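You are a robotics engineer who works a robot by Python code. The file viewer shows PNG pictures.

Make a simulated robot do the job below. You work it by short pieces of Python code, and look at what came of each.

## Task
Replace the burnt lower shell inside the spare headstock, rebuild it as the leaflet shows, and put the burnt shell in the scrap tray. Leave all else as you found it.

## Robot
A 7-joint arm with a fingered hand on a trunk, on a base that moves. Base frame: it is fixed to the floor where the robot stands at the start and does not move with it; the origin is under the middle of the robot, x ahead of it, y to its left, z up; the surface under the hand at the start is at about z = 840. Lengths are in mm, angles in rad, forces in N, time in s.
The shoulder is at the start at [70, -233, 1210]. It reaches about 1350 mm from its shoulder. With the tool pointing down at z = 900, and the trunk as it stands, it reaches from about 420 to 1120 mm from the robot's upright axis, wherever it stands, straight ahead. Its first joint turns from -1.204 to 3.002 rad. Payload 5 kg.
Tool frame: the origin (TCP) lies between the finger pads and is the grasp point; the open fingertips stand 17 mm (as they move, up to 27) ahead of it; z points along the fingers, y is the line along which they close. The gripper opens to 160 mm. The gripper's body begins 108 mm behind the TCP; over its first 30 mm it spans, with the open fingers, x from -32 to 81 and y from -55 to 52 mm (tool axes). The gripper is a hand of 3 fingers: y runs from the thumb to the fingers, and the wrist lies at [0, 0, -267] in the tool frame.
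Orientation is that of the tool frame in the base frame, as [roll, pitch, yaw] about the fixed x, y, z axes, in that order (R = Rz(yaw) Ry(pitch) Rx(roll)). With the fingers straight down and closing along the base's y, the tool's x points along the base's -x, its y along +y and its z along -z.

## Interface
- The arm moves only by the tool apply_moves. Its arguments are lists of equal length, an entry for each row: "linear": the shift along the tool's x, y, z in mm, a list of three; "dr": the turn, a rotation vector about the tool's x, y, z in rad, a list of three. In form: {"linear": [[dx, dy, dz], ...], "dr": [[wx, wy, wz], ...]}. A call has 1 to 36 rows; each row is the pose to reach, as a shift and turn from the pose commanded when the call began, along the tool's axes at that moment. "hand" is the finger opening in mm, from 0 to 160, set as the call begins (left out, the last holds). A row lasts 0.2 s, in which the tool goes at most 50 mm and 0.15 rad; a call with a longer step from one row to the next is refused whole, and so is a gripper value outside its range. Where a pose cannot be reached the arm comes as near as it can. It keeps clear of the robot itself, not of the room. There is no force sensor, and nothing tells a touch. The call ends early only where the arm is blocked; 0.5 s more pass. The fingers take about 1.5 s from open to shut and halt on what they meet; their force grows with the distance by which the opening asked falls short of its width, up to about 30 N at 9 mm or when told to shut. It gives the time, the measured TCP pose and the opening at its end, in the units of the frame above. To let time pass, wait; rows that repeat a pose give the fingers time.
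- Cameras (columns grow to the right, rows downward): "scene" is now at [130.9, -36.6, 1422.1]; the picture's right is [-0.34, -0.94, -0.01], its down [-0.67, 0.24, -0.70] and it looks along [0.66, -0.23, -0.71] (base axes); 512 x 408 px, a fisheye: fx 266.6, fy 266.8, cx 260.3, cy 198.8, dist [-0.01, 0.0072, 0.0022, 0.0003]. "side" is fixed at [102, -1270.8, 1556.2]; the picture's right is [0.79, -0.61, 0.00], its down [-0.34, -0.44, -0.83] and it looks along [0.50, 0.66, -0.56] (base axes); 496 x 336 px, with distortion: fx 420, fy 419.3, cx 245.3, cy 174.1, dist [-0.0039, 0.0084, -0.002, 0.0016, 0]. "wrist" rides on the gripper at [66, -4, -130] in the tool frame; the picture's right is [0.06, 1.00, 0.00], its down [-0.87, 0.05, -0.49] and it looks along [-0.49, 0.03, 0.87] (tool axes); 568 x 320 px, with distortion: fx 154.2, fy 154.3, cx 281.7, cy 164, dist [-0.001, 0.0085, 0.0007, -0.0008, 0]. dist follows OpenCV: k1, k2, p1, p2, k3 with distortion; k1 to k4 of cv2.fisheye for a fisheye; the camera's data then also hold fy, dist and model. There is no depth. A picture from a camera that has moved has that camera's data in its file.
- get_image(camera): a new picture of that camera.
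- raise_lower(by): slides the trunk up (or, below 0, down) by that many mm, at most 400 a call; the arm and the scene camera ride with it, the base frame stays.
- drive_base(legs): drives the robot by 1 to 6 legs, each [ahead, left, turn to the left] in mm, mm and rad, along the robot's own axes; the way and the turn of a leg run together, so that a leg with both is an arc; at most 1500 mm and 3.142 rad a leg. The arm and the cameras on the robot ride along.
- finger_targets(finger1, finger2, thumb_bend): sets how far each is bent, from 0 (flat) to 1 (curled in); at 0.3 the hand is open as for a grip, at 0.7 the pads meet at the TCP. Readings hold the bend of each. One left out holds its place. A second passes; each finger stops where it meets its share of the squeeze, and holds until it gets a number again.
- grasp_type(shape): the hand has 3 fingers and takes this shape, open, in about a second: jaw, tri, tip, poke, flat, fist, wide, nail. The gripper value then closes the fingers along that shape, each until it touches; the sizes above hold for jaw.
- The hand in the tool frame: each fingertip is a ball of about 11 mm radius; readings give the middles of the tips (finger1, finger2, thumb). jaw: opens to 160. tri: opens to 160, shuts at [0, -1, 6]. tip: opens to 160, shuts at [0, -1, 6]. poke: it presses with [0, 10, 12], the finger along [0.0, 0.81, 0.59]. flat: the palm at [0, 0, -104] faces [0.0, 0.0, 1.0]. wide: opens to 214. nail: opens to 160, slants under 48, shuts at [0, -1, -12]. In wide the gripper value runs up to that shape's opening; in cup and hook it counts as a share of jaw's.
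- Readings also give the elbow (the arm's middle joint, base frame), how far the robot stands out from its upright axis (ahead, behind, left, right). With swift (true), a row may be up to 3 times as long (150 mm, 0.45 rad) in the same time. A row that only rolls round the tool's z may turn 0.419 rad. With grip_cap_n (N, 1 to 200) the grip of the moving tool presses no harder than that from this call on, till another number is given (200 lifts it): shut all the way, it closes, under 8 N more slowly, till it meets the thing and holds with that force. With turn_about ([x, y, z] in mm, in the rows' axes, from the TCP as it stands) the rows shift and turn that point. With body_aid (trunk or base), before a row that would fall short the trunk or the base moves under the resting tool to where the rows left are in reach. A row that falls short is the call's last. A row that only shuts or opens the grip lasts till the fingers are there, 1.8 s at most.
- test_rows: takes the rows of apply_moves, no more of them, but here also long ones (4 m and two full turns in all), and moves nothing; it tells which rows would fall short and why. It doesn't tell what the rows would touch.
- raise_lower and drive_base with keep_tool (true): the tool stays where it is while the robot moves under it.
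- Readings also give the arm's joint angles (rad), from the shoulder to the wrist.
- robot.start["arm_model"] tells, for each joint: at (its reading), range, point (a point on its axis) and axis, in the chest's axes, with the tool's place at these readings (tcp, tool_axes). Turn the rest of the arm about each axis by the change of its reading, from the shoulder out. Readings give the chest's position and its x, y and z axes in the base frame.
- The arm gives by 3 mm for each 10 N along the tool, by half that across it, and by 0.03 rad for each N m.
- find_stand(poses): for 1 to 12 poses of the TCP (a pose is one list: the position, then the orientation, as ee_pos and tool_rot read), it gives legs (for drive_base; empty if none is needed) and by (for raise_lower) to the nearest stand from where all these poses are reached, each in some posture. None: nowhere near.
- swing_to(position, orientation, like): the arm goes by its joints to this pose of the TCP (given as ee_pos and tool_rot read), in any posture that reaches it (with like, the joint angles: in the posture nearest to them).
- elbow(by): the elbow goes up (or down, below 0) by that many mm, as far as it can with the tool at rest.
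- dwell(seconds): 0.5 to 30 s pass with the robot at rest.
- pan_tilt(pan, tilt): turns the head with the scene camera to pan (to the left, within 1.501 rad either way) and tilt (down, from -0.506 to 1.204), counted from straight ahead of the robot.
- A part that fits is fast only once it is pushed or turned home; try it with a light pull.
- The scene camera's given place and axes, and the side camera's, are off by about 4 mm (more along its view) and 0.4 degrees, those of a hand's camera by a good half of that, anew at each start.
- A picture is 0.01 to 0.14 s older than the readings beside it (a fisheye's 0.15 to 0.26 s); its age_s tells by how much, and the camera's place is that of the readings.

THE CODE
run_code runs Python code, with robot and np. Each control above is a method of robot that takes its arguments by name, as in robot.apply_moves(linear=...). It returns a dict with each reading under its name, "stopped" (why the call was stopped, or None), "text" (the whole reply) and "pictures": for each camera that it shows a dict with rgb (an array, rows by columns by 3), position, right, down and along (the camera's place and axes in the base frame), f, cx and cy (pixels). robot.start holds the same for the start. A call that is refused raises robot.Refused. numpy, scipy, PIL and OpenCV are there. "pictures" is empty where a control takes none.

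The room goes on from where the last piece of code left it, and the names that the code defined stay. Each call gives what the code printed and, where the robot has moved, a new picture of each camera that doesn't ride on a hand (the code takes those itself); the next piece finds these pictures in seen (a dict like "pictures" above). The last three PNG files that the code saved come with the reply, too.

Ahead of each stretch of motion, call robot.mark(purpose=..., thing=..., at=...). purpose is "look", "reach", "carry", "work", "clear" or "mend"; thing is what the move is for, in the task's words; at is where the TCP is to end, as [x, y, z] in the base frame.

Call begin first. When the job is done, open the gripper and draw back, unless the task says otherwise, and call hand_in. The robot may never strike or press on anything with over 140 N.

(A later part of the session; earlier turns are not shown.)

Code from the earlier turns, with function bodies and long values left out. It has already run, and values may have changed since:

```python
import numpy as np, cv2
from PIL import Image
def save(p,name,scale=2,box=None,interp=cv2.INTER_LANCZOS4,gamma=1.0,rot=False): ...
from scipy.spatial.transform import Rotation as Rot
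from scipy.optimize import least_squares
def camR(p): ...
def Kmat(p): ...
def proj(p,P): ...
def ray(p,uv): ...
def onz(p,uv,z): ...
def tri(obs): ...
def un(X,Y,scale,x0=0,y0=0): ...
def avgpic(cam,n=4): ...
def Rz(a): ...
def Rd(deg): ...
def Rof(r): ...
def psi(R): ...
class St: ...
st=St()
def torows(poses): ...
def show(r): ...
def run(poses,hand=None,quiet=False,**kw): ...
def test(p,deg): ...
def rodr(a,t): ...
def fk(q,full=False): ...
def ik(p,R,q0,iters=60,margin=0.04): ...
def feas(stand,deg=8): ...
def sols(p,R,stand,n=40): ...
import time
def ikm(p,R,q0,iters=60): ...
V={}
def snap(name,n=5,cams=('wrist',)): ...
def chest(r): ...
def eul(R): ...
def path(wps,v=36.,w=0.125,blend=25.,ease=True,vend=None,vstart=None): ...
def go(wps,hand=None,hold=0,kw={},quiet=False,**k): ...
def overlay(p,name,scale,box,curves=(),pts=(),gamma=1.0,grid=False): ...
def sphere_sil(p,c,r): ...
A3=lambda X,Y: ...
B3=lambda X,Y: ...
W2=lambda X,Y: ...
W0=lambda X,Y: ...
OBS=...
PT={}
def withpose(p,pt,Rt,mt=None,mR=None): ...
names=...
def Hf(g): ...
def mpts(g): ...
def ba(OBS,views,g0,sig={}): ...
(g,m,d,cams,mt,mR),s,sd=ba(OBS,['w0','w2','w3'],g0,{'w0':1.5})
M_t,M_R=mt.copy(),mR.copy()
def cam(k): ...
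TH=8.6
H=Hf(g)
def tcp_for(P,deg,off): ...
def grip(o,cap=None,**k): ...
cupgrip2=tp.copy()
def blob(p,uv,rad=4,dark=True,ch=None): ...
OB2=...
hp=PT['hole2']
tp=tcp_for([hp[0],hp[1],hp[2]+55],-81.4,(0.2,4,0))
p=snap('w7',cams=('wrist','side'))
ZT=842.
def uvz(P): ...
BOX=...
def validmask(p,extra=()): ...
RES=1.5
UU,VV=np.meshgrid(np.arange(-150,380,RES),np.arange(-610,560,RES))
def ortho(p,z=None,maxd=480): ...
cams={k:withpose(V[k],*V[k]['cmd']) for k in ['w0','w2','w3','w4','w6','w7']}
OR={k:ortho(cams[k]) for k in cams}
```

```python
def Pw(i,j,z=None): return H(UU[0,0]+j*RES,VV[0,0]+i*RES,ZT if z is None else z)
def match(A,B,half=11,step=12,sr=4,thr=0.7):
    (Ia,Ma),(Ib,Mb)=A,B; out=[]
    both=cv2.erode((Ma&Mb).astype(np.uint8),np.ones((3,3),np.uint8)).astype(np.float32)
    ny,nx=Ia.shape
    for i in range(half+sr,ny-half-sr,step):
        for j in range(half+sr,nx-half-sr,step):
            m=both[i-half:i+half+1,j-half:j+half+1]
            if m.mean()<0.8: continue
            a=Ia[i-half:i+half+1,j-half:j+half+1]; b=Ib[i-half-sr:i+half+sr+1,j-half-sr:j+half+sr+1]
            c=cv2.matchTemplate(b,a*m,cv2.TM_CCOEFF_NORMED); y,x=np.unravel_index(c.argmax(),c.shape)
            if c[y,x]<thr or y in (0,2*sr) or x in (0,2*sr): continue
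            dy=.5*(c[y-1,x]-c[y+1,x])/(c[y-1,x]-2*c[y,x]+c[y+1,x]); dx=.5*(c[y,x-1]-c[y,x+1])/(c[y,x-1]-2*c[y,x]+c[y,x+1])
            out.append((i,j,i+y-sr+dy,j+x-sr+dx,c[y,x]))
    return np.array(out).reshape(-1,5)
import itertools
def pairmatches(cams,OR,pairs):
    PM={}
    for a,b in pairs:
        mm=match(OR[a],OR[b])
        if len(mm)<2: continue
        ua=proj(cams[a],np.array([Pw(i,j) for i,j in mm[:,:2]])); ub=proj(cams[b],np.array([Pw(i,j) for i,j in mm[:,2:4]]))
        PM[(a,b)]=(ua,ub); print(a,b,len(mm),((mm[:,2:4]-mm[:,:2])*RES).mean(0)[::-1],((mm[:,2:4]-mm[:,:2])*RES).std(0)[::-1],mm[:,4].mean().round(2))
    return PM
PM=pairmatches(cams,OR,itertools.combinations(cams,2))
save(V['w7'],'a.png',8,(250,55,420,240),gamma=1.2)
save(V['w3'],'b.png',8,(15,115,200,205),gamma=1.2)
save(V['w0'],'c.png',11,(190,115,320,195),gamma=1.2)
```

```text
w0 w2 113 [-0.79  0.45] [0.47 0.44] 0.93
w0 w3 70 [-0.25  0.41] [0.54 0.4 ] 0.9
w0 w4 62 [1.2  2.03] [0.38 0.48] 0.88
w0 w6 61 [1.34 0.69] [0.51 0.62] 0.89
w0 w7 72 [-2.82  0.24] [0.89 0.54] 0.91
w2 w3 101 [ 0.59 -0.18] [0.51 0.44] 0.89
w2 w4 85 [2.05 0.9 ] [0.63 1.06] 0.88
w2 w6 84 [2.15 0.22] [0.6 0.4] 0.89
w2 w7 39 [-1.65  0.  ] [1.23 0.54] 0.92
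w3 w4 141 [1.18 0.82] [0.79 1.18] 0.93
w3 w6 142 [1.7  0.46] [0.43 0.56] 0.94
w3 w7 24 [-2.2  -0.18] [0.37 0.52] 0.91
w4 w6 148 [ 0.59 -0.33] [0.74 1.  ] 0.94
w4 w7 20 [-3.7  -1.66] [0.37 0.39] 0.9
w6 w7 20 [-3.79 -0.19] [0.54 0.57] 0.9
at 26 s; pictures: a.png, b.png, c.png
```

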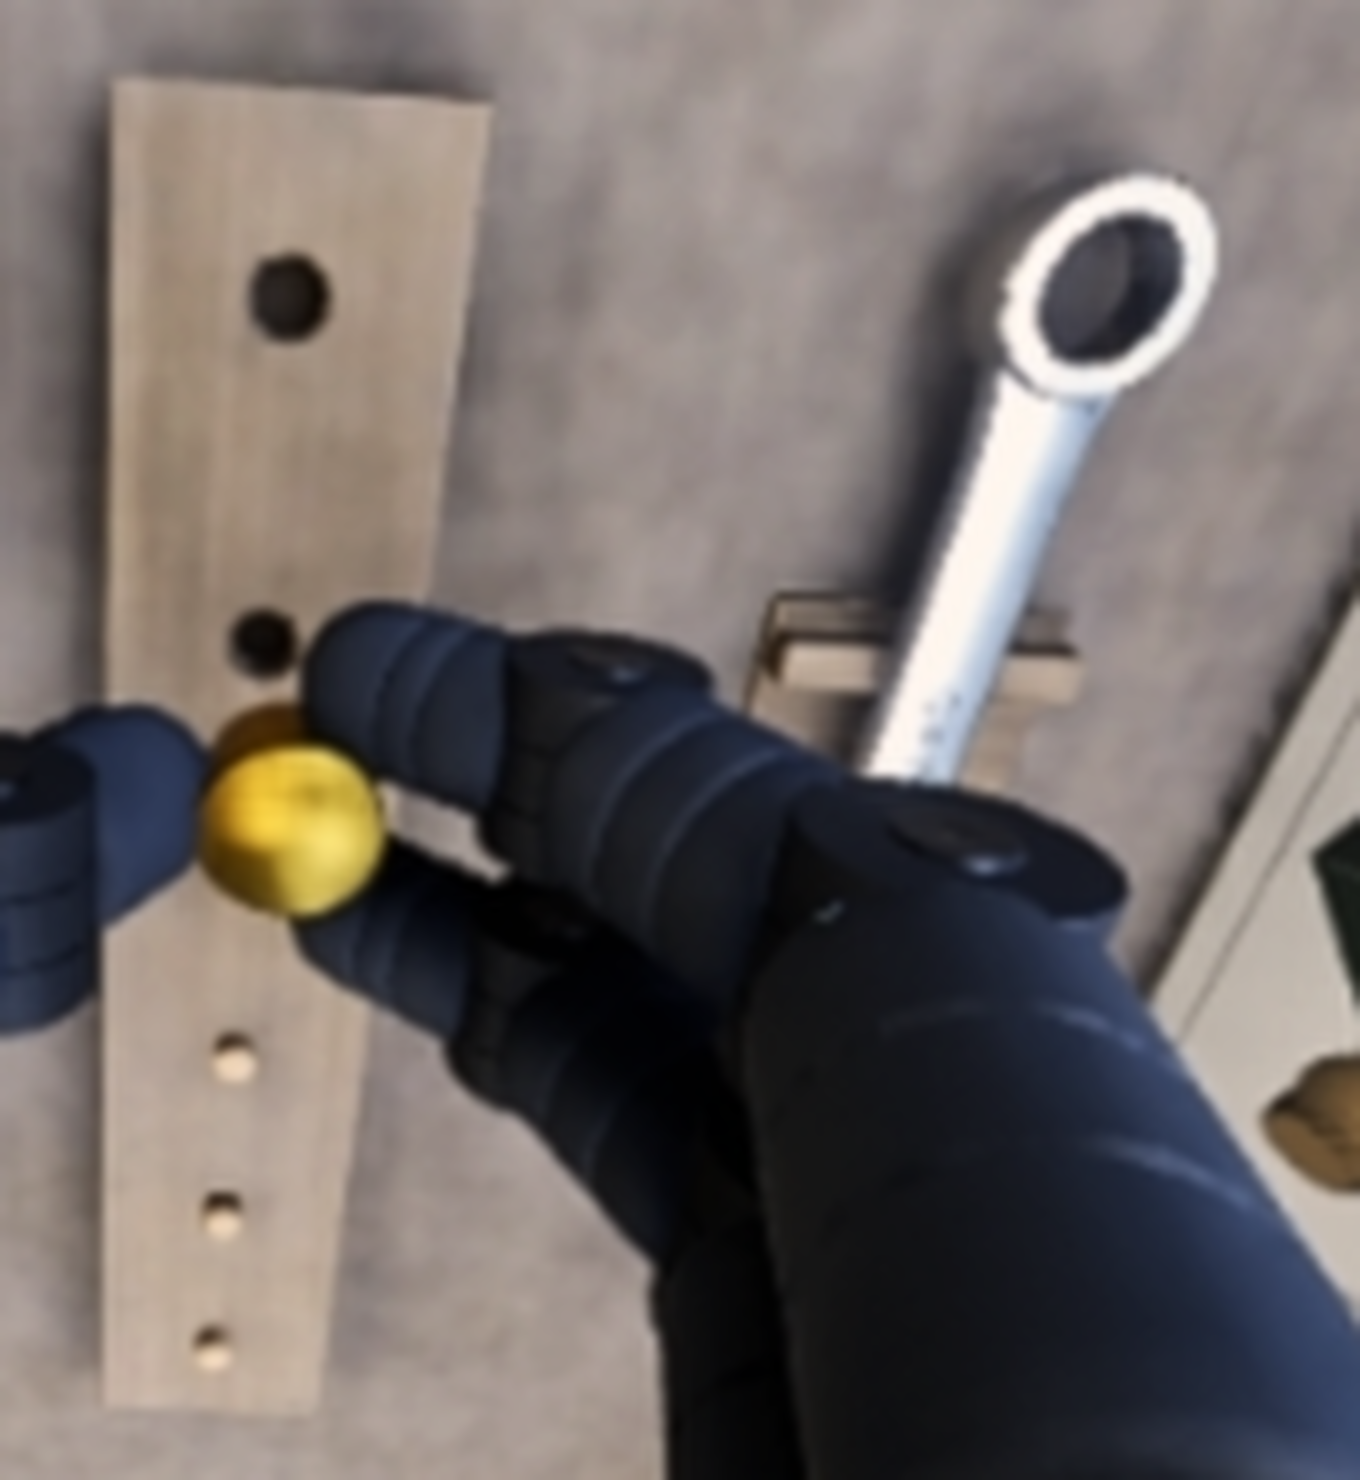

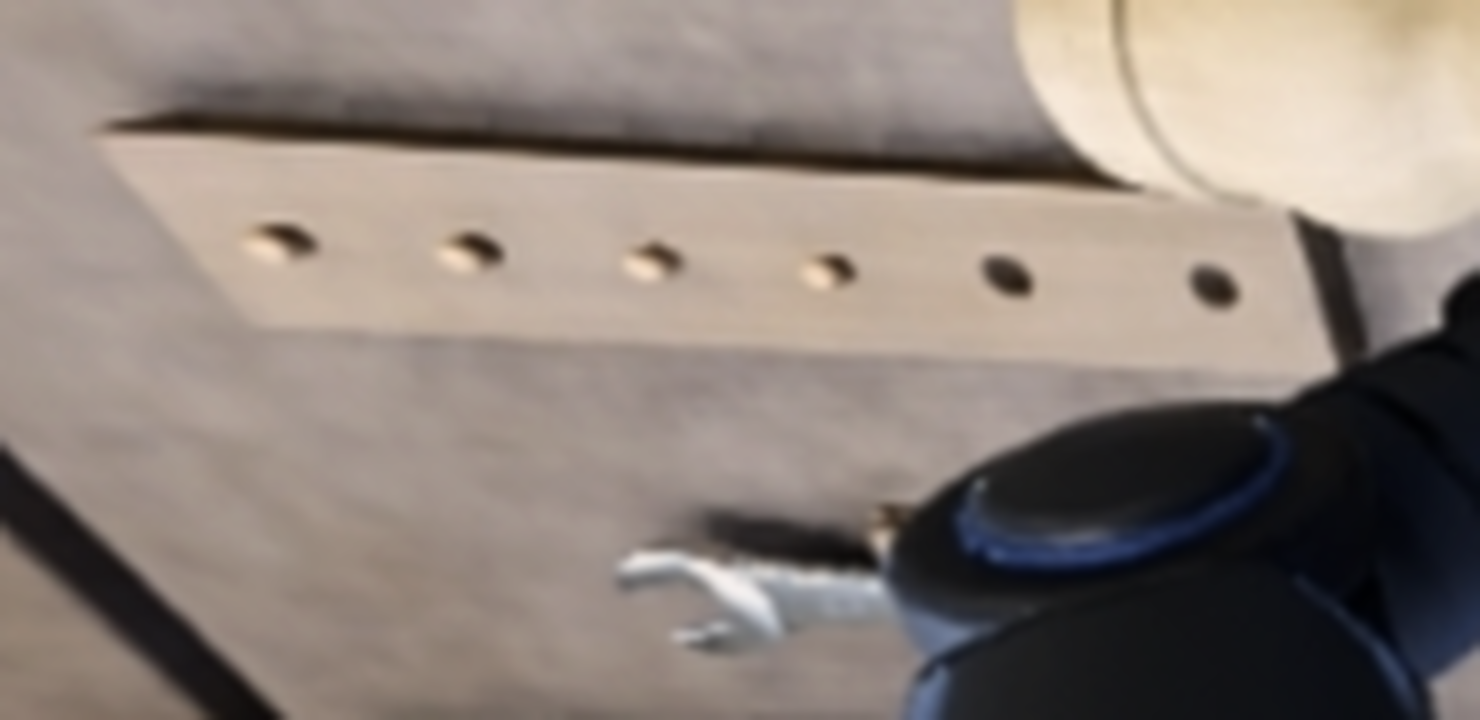

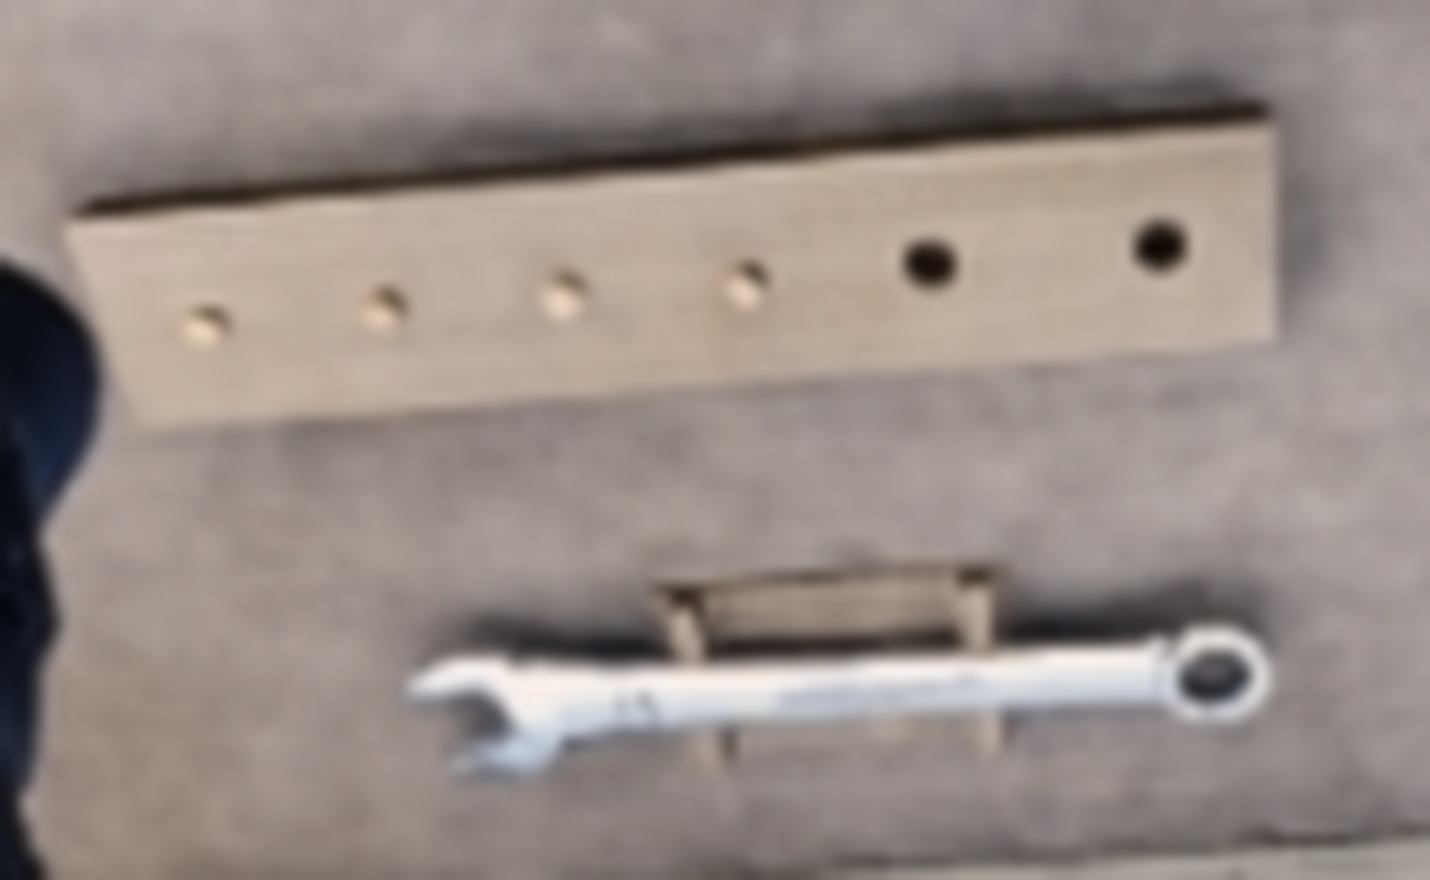

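```python
W7=lambda X,Y:('w7',un(X,Y,8,250,55)); C3=lambda X,Y:('w3',un(X,Y,8,15,115)); D0=lambda X,Y:('w0',un(X,Y,11,190,115))
FREE={'hole1':OB2['hole1'][:3]+[('w7',blob(V['w7'],W7(290,297)[1],7))],
'hole2':OB2['hole2']+[W7(264,643)],
'peg1':[D0(744,290),C3(822,273)],'peg2':[D0(562,299),C3(645,264),W7(234,1065)],'peg3':[D0(381,313),C3(459,255),W7(222,1221)],'peg4':[D0(203,329),C3(267,246),W7(212,1355)],
'rk_np':[D0(1272,122),W7(112,76)],'rk_fp':[D0(1277,340),W7(493,102),C3(1343,374)],'rk_nm':[D0(63,219),C3(95,132),W7(103,1407)],'rk_fm':[D0(145,428),C3(255,326),W7(318,1415)],
'ring':[D0(1216,673),W7(1110,287)],
}
N_t=np.array([66.0,-4.4,-130.8]); N_R=np.mean([camR(V[k])@V[k]['R'] for k in ['w0','w1','w2','w3','w4','w6','w7']],axis=0); u_,s_,v_=np.linalg.svd(N_R); N_R=u_@v_
N_t=np.mean([V[k]['R'].T@(V[k]['position']-V[k]['ee']) for k in ['w0','w1','w2','w3','w4','w6','w7']],axis=0); print('nominal',N_t)
def toolfromcam(p):
    Rt=camR(p).T@N_R; return p['position']-Rt@N_t,Rt
def srcs(k):
    p=V[k]; return [p['cmd'],(p['ee'],p['R']),toolfromcam(p)]
def BA(views,PM,wsrc=((1.2,4),(0.7,1.8),(0.7,1.8)),nocmd=('w0',),extra=None):
    fn=list(FREE); ng=len(names)
    def unpack(x):
        g_=dict(zip(names,x[:ng])); m=x[ng:ng+6]; zt=x[ng+6]; d=x[ng+7:ng+7+6*len(views)].reshape(-1,6); F=dict(zip(fn,x[ng+7+6*len(views):].reshape(-1,3)))
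        mt=N_t+m[:3]; mR=Rot.from_rotvec(m[3:]/1000).as_matrix()@N_R
        cams={};tool={}
        for k,dd in zip(views,d):
            pt,Rt=V[k]['cmd']; tool[k]=(pt+dd[:3],Rot.from_rotvec(dd[3:]/1000).as_matrix()@Rt); cams[k]=withpose(V[k],*tool[k],mt,mR)
        return dict(g=g_,m=m,zt=zt,d=d,F=F,cams=cams,tool=tool,mt=mt,mR=mR)
    NR={}
    for (a,b),(ua,ub) in PM.items():
        sel=np.linspace(0,len(ua)-1,min(len(ua),40)).astype(int)
        ca=dict(V[a]); NR[(a,b)]=(ray(ca,ua[sel])@camR(ca).T,ub[sel])
    SR={k:srcs(k) for k in views}
    def f(x):
        o=unpack(x); cams=o['cams']; mp=mpts(o['g']); r=[]
        for k,ob in OBS.items():
            for n,uv in ob: r.append((proj(cams[n],mp[k])[0]-uv)/0.3)
        for k,ob in FREE.items():
            for n,uv in ob: r.append((proj(cams[n],o['F'][k])[0]-uv)/0.3)
        for (a,b),(ra,ub) in NR.items():
            d=ra@camR(cams[a]); P=cams[a]['position']+d*((o['zt']-cams[a]['position'][2])/d[:,2])[:,None]
            r.append(((proj(cams[b],P)-ub)/0.35).ravel())
        r+=[o['m'][:3]/2.0,o['m'][3:]/4.5]
        for k in views:
            for i,((ps,Rs),(sp,sr)) in enumerate(zip(SR[k],wsrc)):
                if i==0 and k in nocmd: continue
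                r+=[(o['tool'][k][0]-ps)/sp,Rot.from_matrix(o['tool'][k][1]@Rs.T).as_rotvec()*1000/sr]
        if extra: r+=extra(o)
        return np.concatenate(r)
    F0=[tri([(cam(n),uv) for n,uv in FREE[k]])[0] for k in fn]
    x0=np.r_[[g[n] for n in names],np.zeros(6),ZT,np.zeros(6*len(views)),np.ravel(F0)]
    s=least_squares(f,x0,loss='soft_l1',f_scale=1.5,max_nfev=25); o=unpack(s.x); o['sd']=np.sqrt(np.diag(np.linalg.inv(s.jac.T@s.jac))); o['res']=s.fun
    return o
t0=time.time(); views=['w0','w2','w3','w4','w6','w7']
o=BA(views,PM); print(time.time()-t0)
def report(o,views):
    print({k:round(float(v),1) for k,v in o['g'].items()}); print('mount',o['m'],o['sd'][len(names):len(names)+6],'zt',o['zt'],'res',np.std(o['res']))
    for k in views:
        print(k,*[np.r_[ps-o['tool'][k][0],Rot.from_matrix(Rs@o['tool'][k][1].T).as_rotvec()*1000].round(1) for ps,Rs in srcs(k)])
    for k,P in o['F'].items(): print(k,P,[(proj(o['cams'][n],P)[0]-uv).round(1).tolist() for n,uv in FREE[k]])
report(o,views)
```

```text
nominal [  66.06   -4.6  -131.26]
24.36982560157776
{'cx': 492.2, 'cy': -455.2, 'th': 8.5, 'b': 85.1, 's': 48.0, 'L': 61.6, 'w': 16.9, 'zs': 936.8, 'zn': 944.5, 'zh': 950.4, 'hf': 29.7, 'ht': 21.4, 'zc': 972.8, 'zb': 868.4, 'bu': 73.4, 'bv': 123.2, 'boltu': 55.1, 'zbolt': 875.9, 'zstud': 951.2, 'zsplit': 919.4, 'shu': 10.2, 'shv': 19.3, 'zsh': 943.5}
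mount [ 0.76  1.93 -0.04  3.35  2.62  0.88] [0.57 0.53 2.   0.82 1.49 2.29] zt 840.3941786512609 res 0.9216190504628256
w0 [ 0.7  0.1  0.1 -0.7  1.3 -0.7] [ 0.7  0.1  0.1 -0.7  1.3 -0.7] [-0.7 -0.   0.5 -2.9  1.6 -0.1]
w2 [-0.6 -0.1  0.8 -2.2  1.1 -0.5] [-0.2  0.1 -0.5 -0.2 -1.6 -0.5] [ 0.8 -0.8 -0.2 -0.9  0.1 -0.7]
w3 [-0.2 -0.9  1.1  0.2  0.   0.8] [ 0.7 -1.5 -0.   0.7 -0.9  0.8] [-0.1 -0.2  0.7  1.7  0.  -0.3]
w4 [ 0.8  0.6 -0.2 -2.3 -2.2  1.7] [-0.6 -0.2 -1.1 -0.2  1.2  0.2] [-0.   0.1 -1.3  0.2  0.5 -0.3]
w6 [ 1.2  0.4  1.1 -2.3 -0.9  1.7] [-0.7  1.1  0.7  0.2  0.5  0.2] [ 0.   0.9 -0.3  0.8 -1.1 -0.6]
w7 [-0.6 -0.  -0.2 -5.2 -4.9  1.3] [-0.2  0.2  0.1  0.1 -0.5  0.4] [ 0.3 -0.1 -0.   0.6 -1.6  0.9]
hole1 [ 616.11 -745.64  856.45] [[0.2, 0.1], [0.0, -0.0], [0.1, 0.1], [-0.1, 0.1]]
hole2 [ 623.03 -794.93  856.78] [[0.3, 0.0], [0.1, -0.1], [-0.0, 0.2]]
peg1 [ 629.21 -835.4   860.66] [[-0.1, -0.3], [0.0, 0.2]]
peg2 [ 634.49 -874.7   860.83] [[-0.0, 0.0], [0.1, 0.1], [-0.1, 0.1]]
peg3 [ 639.99 -913.91  861.37] [[0.0, 0.0], [0.1, 0.0], [-0.1, 0.2]]
peg4 [ 645.78 -952.83  861.65] [[0.0, -0.1], [0.0, -0.0], [0.0, 0.1]]
rk_np [ 587.87 -725.08  855.18] [[0.1, -0.0], [0.0, 0.0]]
rk_fp [ 636.79 -717.47  855.15] [[0.0, 0.1], [-0.1, 0.0], [0.1, 0.1]]
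rk_nm [ 625.85 -981.63  854.95] [[0.1, 0.3], [-0.3, -0.3], [0.3, -0.6]]
rk_fm [ 673.82 -972.71  857.33] [[-0.1, 0.2], [0.1, 0.1], [-0.3, 0.1]]
ring [ 726.2  -720.57  856.  ] [[-0.1, 0.1], [-0.0, -0.0]]
at 26 s; pictures: none, as the robot has not moved
```

```python
def adopt(o):
    global M_t,M_R,g,H,ZT,TH,TOOL
    M_t,M_R=o['mt'].copy(),o['mR'].copy(); g=dict(o['g']); ZT=o['zt']; H=Hf(g); TH=g['th']
    for k in o['tool']: TOOL[k]=o['tool'][k]
    PT.update(o['F'])
TOOL={}; adopt(o)
def fused(k):
    s=srcs(k); wp=np.array([0.2,0.4,0.4]); wr=np.array([0.08,0.46,0.46])
    return sum(a*p for a,(p,R) in zip(wp,s)),Rot.from_matrix([R for p,R in s]).mean(wr).as_matrix()
def tool(k): return TOOL[k] if k in TOOL else fused(k)
def cam(k): return withpose(V[k],*tool(k))
def toolcam(k): return withpose(V[k],np.zeros(3),np.eye(3))
print('cup in tool',onz(toolcam('w7'),W7(292,830)[1],-2.5))
def aim(k,Ptool,Pworld):
    """commanded position that brings the tool point Ptool to Pworld, given the error seen in view k"""
    pt,Rt=tool(k); return V[k]['cmd'][0]+(np.asarray(Pworld,float)-(pt+Rt@np.asarray(Ptool,float)))
tp=aim('w7',(0.3,4.1,20),PT['hole2']+[0,0,0.3]); print(tp)
r=go([(tp+[0,0,17],-81.4),(tp,-81.4)],v=9,blend=5)
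p=snap('w8',cams=('wrist','side')); save(p,'b.png',7,(205,80,355,195),gamma=0.8)
save(V['w8_side'],'c.png',8,(250,180,390,320),gamma=0.8)
print('cup in tool',tool('w8')[0]-tp)
```

```text
cup in tool [-0.06  5.28 -2.5 ]
[ 618.48 -795.97  876.85]
t 27.3 stop None pos [ 618.3 -795.6  876.7] psi -81.45 err [-0.18  0.37 -0.15] rot mrad [ 5.4  4.4 -0.9] open 10.8 tips [[14.4, 15.1, 5.7], [-14.7, 16.3, 6.2], [-0.1, -15.0, 3.4]] q [ 1.4   1.14 -1.89  1.23 -1.1   0.08  1.55]
cup in tool [-0.31 -0.06 -0.57]
at 27 s; pictures: scene, side, b.png, c.png
```

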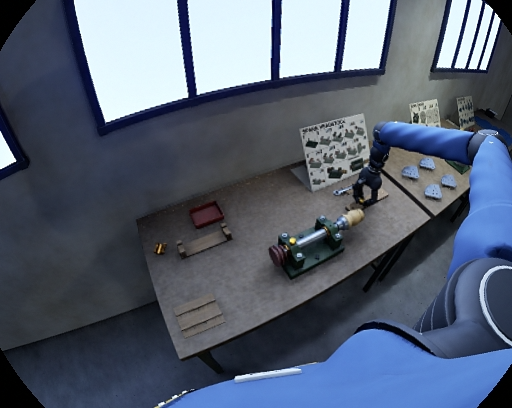

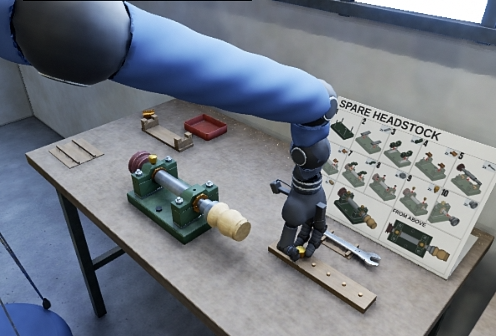

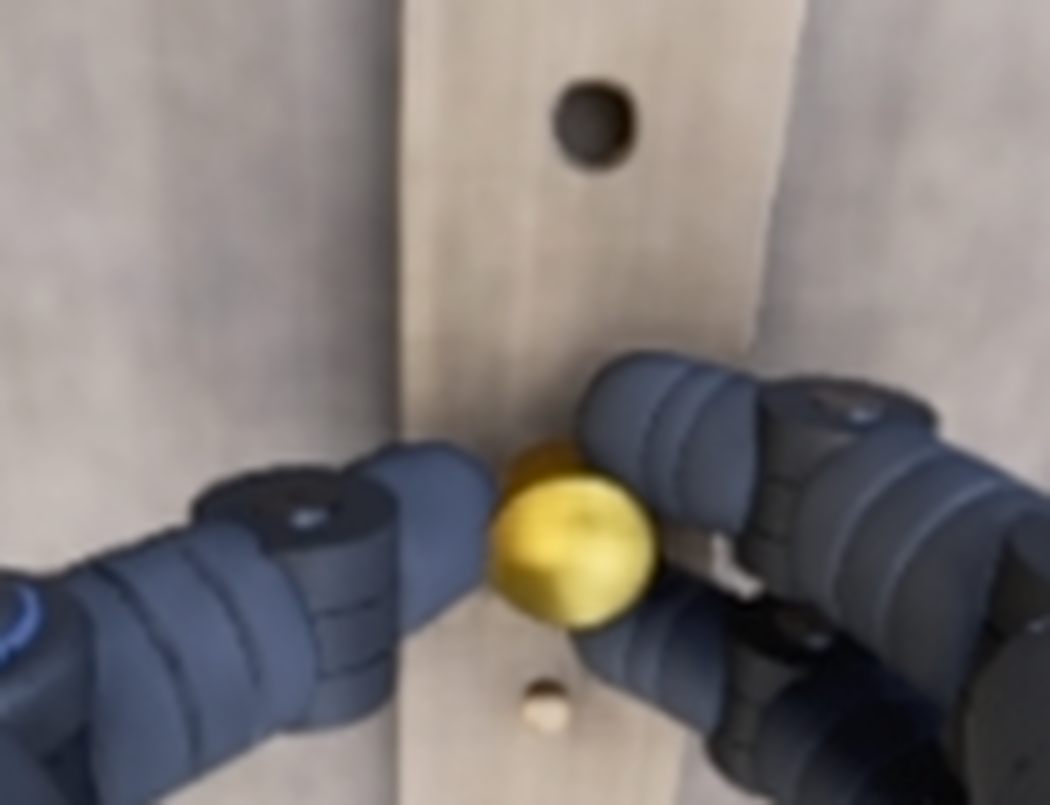

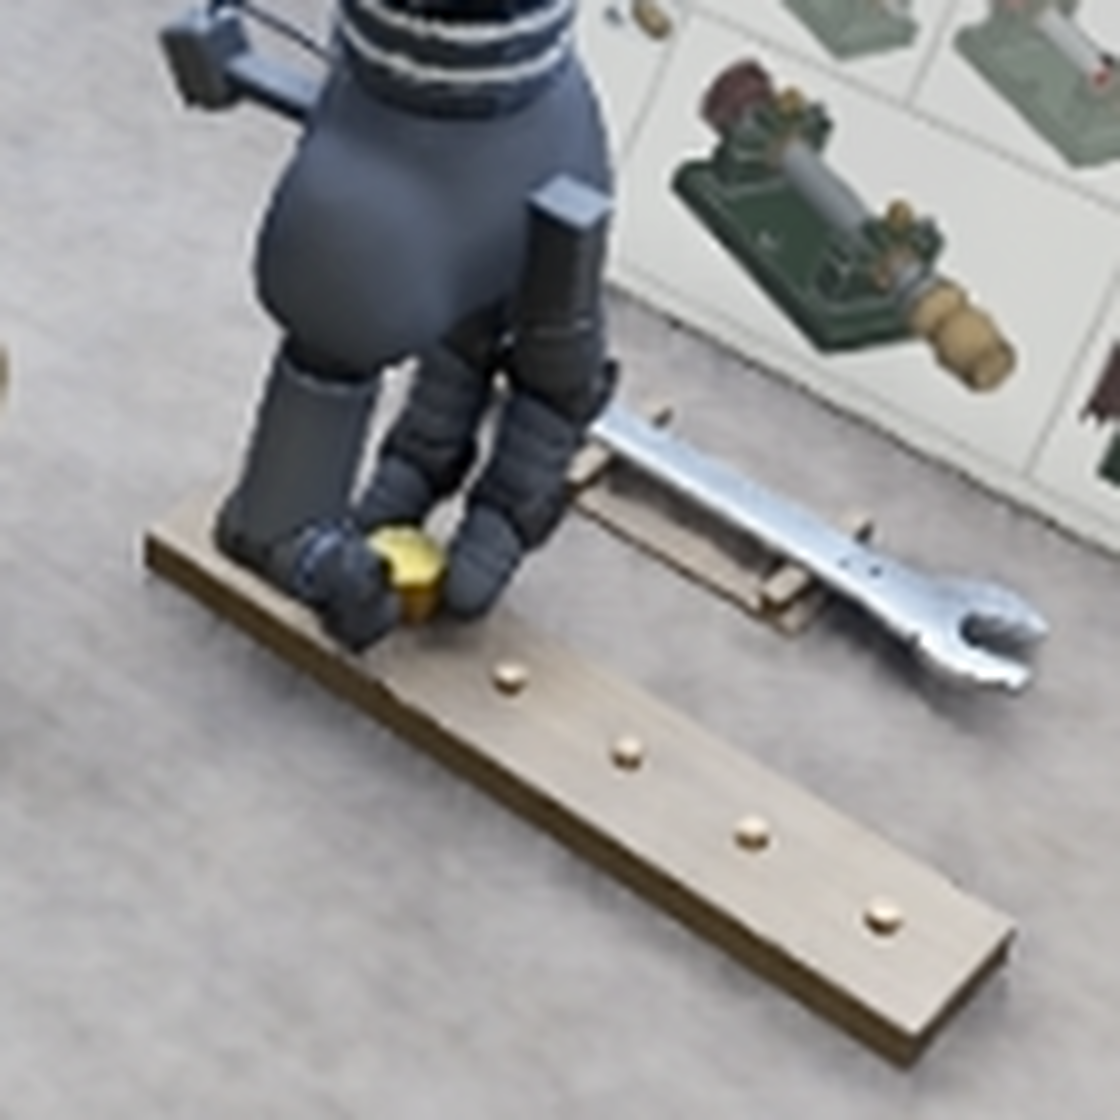

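```python
cup2rack=st.p.copy()
robot.mark(purpose='clear',thing='front oil cup',at=(st.p+[0,0,50]).tolist())
r=grip(42,quiet=True)
tp=tcp_for(H(0,g['b'],970.5),-81.4,(0,3.6,0)); print(tp)
robot.mark(purpose='reach',thing='rear oil cup',at=tp.tolist())
r=go([(cup2rack+[0,0,70],-81.4),((575,-650,1030),-81.4),(tp+[0,-30,65],-81.4),(tp+[0,0,38],-81.4)],blend=40,v=42)
p=snap('w9',cams=('wrist','side')); save(p,'a.png',2.5)
def circ(c,r,n=40,ph=0,ax='z'):
    t=ph+np.linspace(0,2*np.pi,n+1); return np.asarray(c)+r*np.c_[np.cos(t),np.sin(t),0*t]
def hs_curves(nuts=True):
    cs=[]
    for sv in (-1,1):
        b=sv*g['b']
        for dv in (-g['w'],g['w']):
            cs.append(np.array([H(u,b+dv,z) for u,z in [(-g['L'],g['zsplit']),(-g['L'],g['zs']),(-g['hf'],g['zs']),(-g['ht'],g['zh']),(g['ht'],g['zh']),(g['hf'],g['zs']),(g['L'],g['zs']),(g['L'],g['zsplit'])]]))
        for su in (-1,1):
            cs.append(np.array([H(su*g['L'],b-g['w'],g['zs']),H(su*g['L'],b+g['w'],g['zs'])]))
            if nuts: cs.append(circ(H(su*g['s'],b,g['zn']),9.8,6,np.radians(TH)))
            cs.append(circ(H(su*g['s'],b,g['zstud']),4))
    return cs
overlay(cam('w9'),'b.png',7,(180,60,400,220),hs_curves()+[circ(H(0,g['b'],g['zc']-2),11)],gamma=0.8)
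save(V['w9_side'],'c.png',8,(250,180,390,320),gamma=0.8)
```

```text
[ 476.05 -371.61  970.5 ]
t 32.2 stop None pos [ 476.5 -371.2 1009.5] psi -81.28 err [0.45 0.41 1.  ] rot mrad [0.4 3.7 2.1] open 42.0 tips [[15.1, 31.4, 7.2], [-14.7, 31.7, 6.8], [-0.2, -32.1, 5.4]] q [ 1.49  1.02 -1.78  2.17 -1.37 -0.19  2.56]
at 32 s; pictures: scene, side, a.png, b.png, c.png
```

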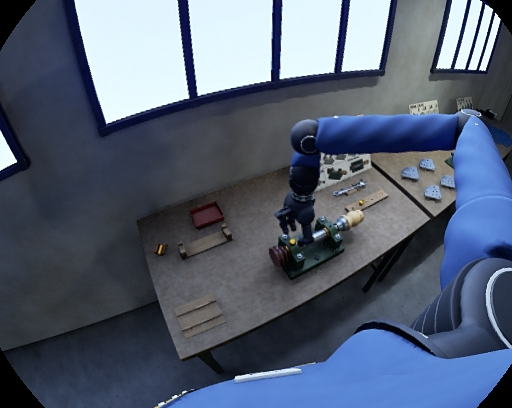

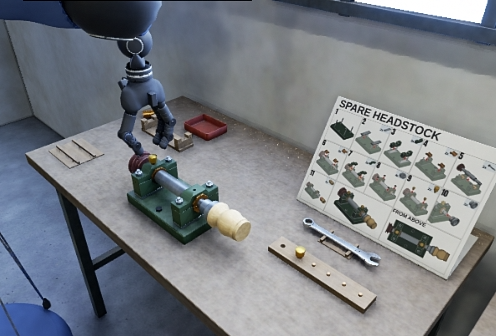

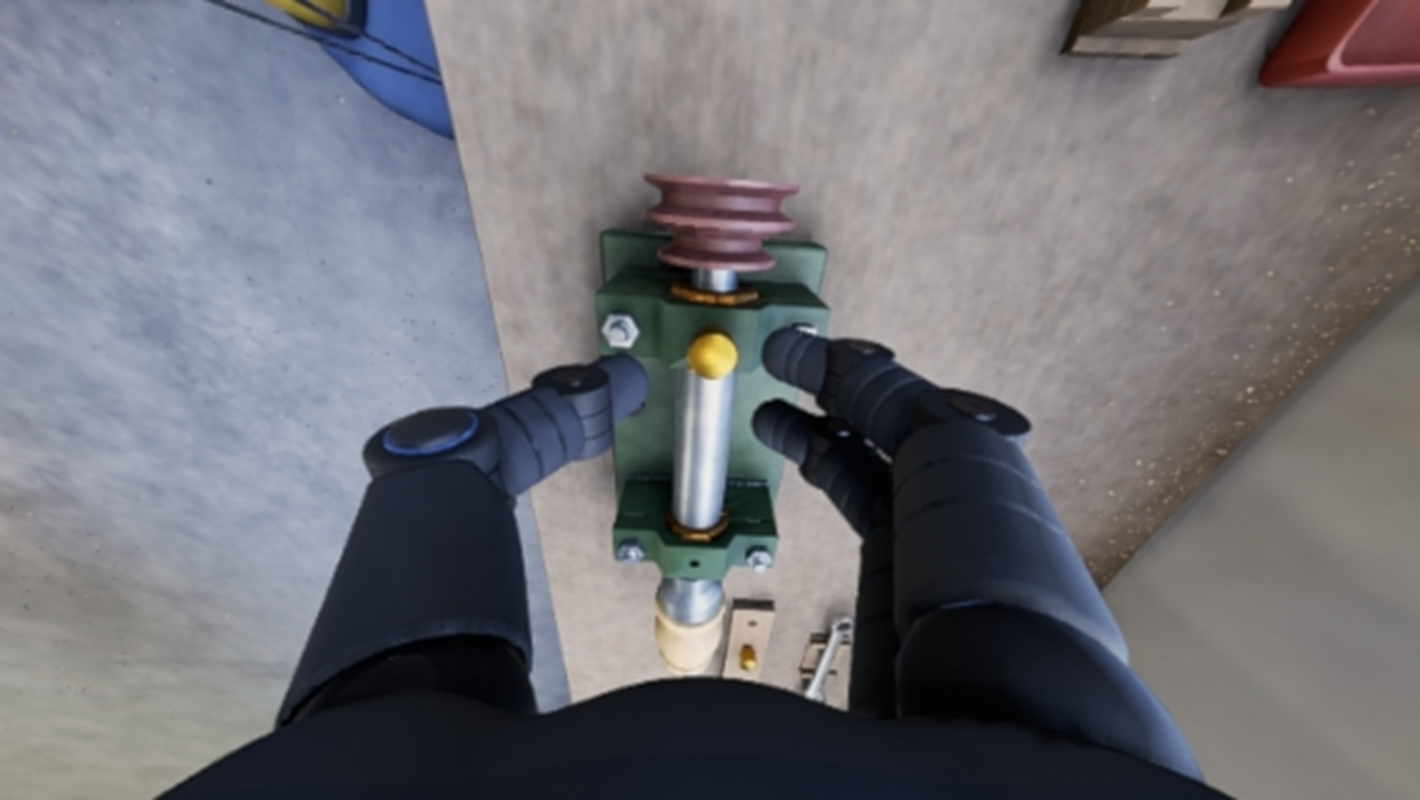

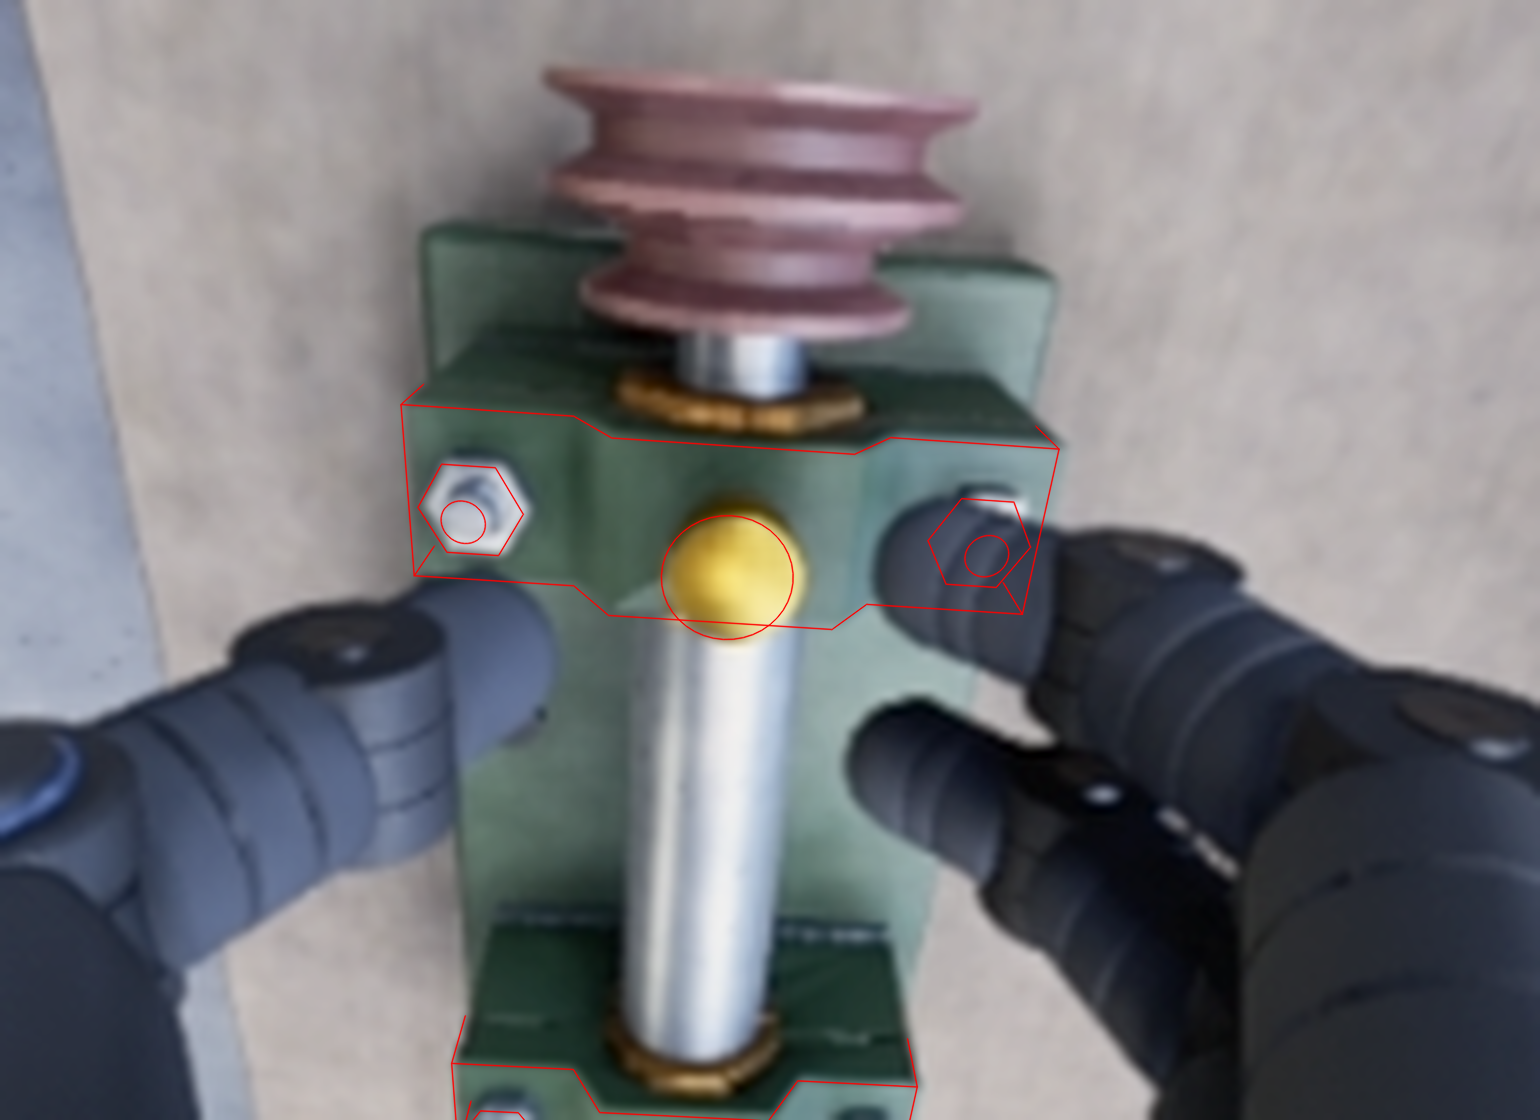

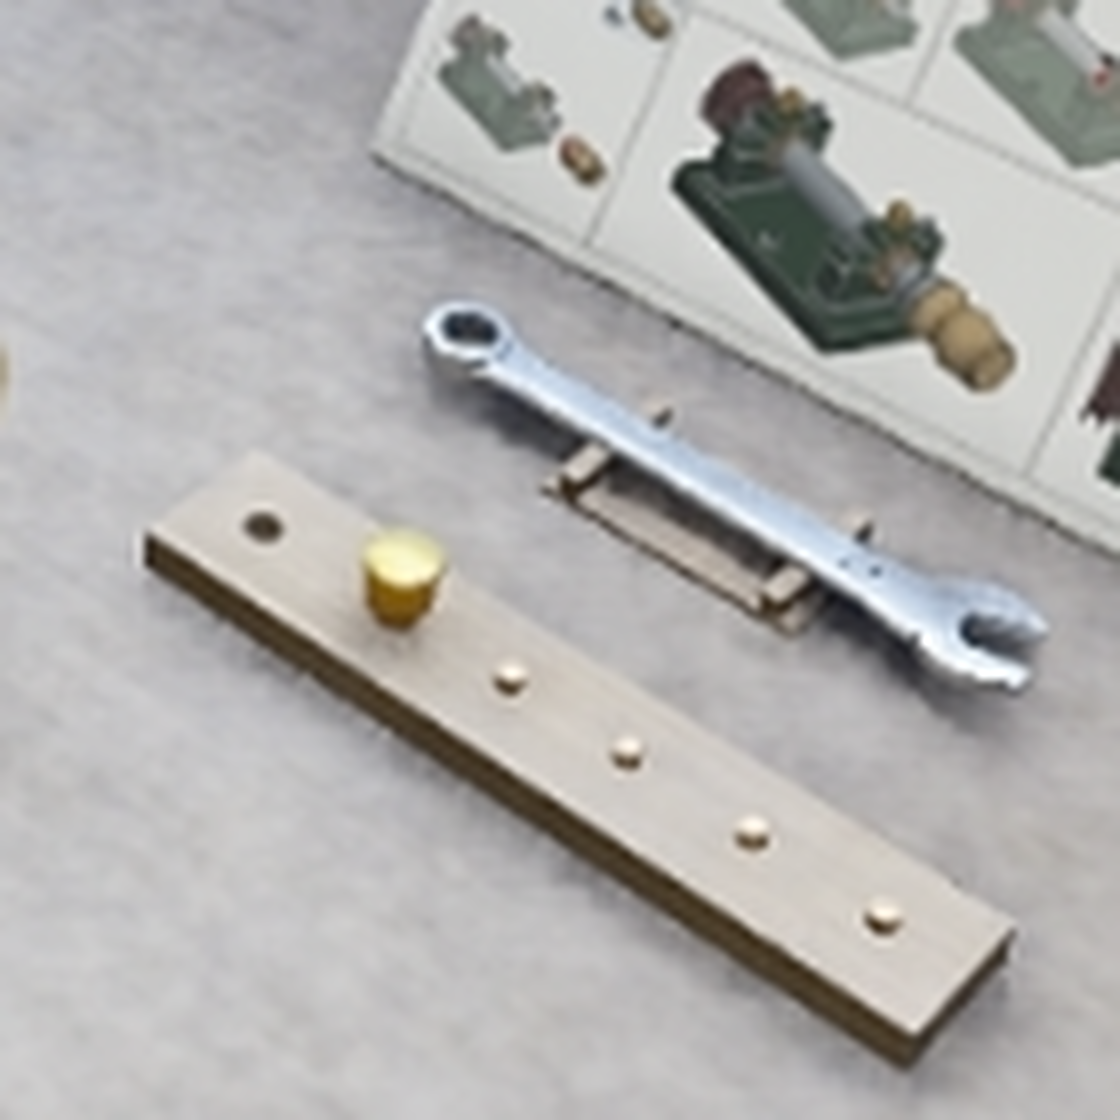

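```python
C1w=onz(cam('w9'),un(734,573,7,180,60),g['zc']-1.5); print(uvz(C1w))
tp=aim('w9',(0,4.0,0),[C1w[0],C1w[1],970.3]); print(tp)
r=go([(tp+[0,0,20],-81.4),(tp,-81.4)],v=14,blend=5)
r=grip(0,20)
cupgrip1=tp.copy()
p=snap('w10'); save(p,'a.png',7,(205,80,355,195),gamma=0.8)
def circ3(t):
    t=np.array(t)[:,:2]; A=2*(t[1:]-t[0]); b=(t[1:]**2).sum(1)-(t[0]**2).sum(); c=np.linalg.solve(A,b); return c,np.linalg.norm(t[0]-c)
print(circ3(r['fingertips']))
```

```text
[  1.11  86.38 971.32]
[ 475.89 -370.37  970.2 ]
t 33.9 stop None pos [ 475.3 -370.3  970. ] psi -81.28 err [-0.59  0.07 -0.2 ] rot mrad [2.4 4.  2.1] open 42.0 tips [[15.1, 31.4, 7.2], [-14.7, 31.7, 6.8], [-0.2, -32.1, 5.4]] q [ 1.54  0.99 -1.94  2.14 -1.25 -0.23  2.54]
t 36.0 stop None pos [ 475.3 -370.2  970.4] psi -81.28 err [-0.59  0.17  0.2 ] rot mrad [2.7 2.  2.1] open 12.3 tips [[14.9, 16.5, 5.4], [-15.3, 19.0, 6.8], [0.3, -12.8, 3.8]] q [ 1.54  0.99 -1.94  2.14 -1.25 -0.23  2.54]
(array([-1.16,  6.21]), np.float64(19.068200232137656))
at 36 s; pictures: scene, side, a.png
```

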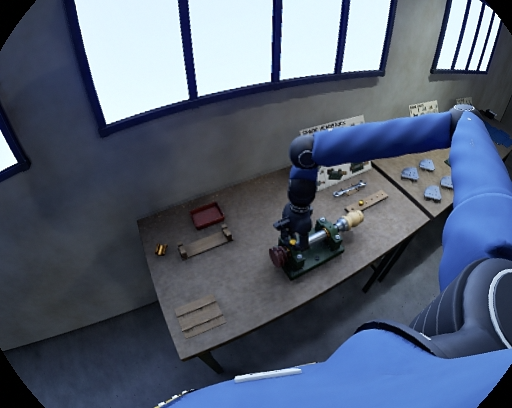

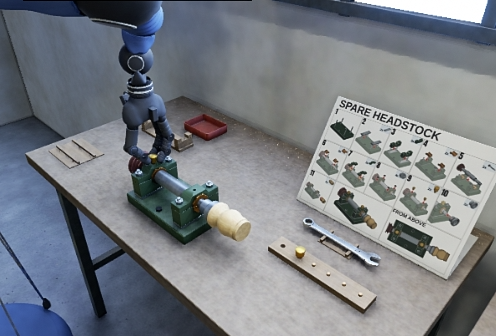

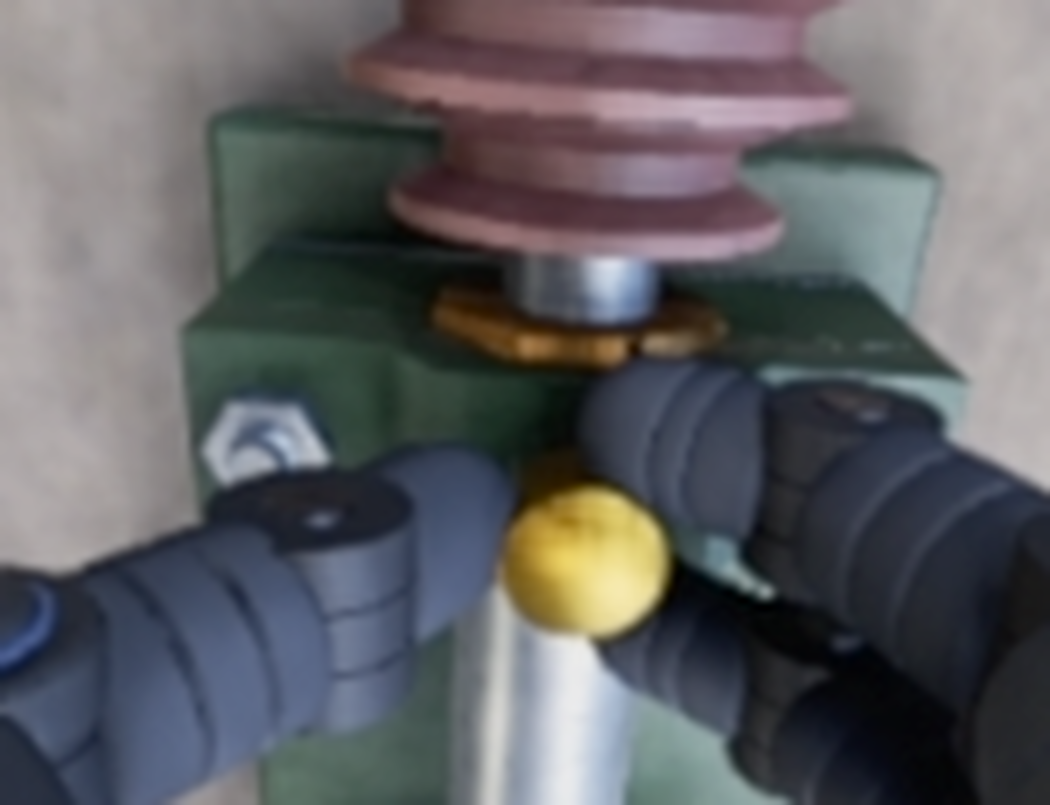

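```python
hp=PT['hole1']
tp=tcp_for([hp[0],hp[1],hp[2]+45],-81.4,(0,5,0))
robot.mark(purpose='carry',thing='rear oil cup to the rack',at=(tp-[0,0,25]).tolist())
r=go([(cupgrip1+[0,0,65],-81.4),((585,-630,1030),-81.4),(tp+[0,0,60],-81.4),(tp,-81.4)],blend=35,vstart=[0.07,0.14,0.25,0.4,0.7],v=42)
p=snap('w11',cams=('wrist','side')); save(p,'b.png',7,(205,80,355,195),gamma=0.8)
print(circ3(r['fingertips']))
save(p,'a.png',2.5)
```

```text
t 40.1 stop None pos [ 610.6 -747.   900.3] psi -81.28 err [-0.57 -0.61 -1.15] rot mrad [2.4 4.  2.1] open 11.8 tips [[14.2, 15.2, 5.0], [-15.3, 19.0, 6.8], [0.3, -12.8, 3.8]] q [ 1.54  1.14 -2.05  1.39 -1.07  0.07  1.69]
(array([-2.01,  5.8 ]), np.float64(18.73752496191276))
at 40 s; pictures: scene, side, b.png, a.png
```

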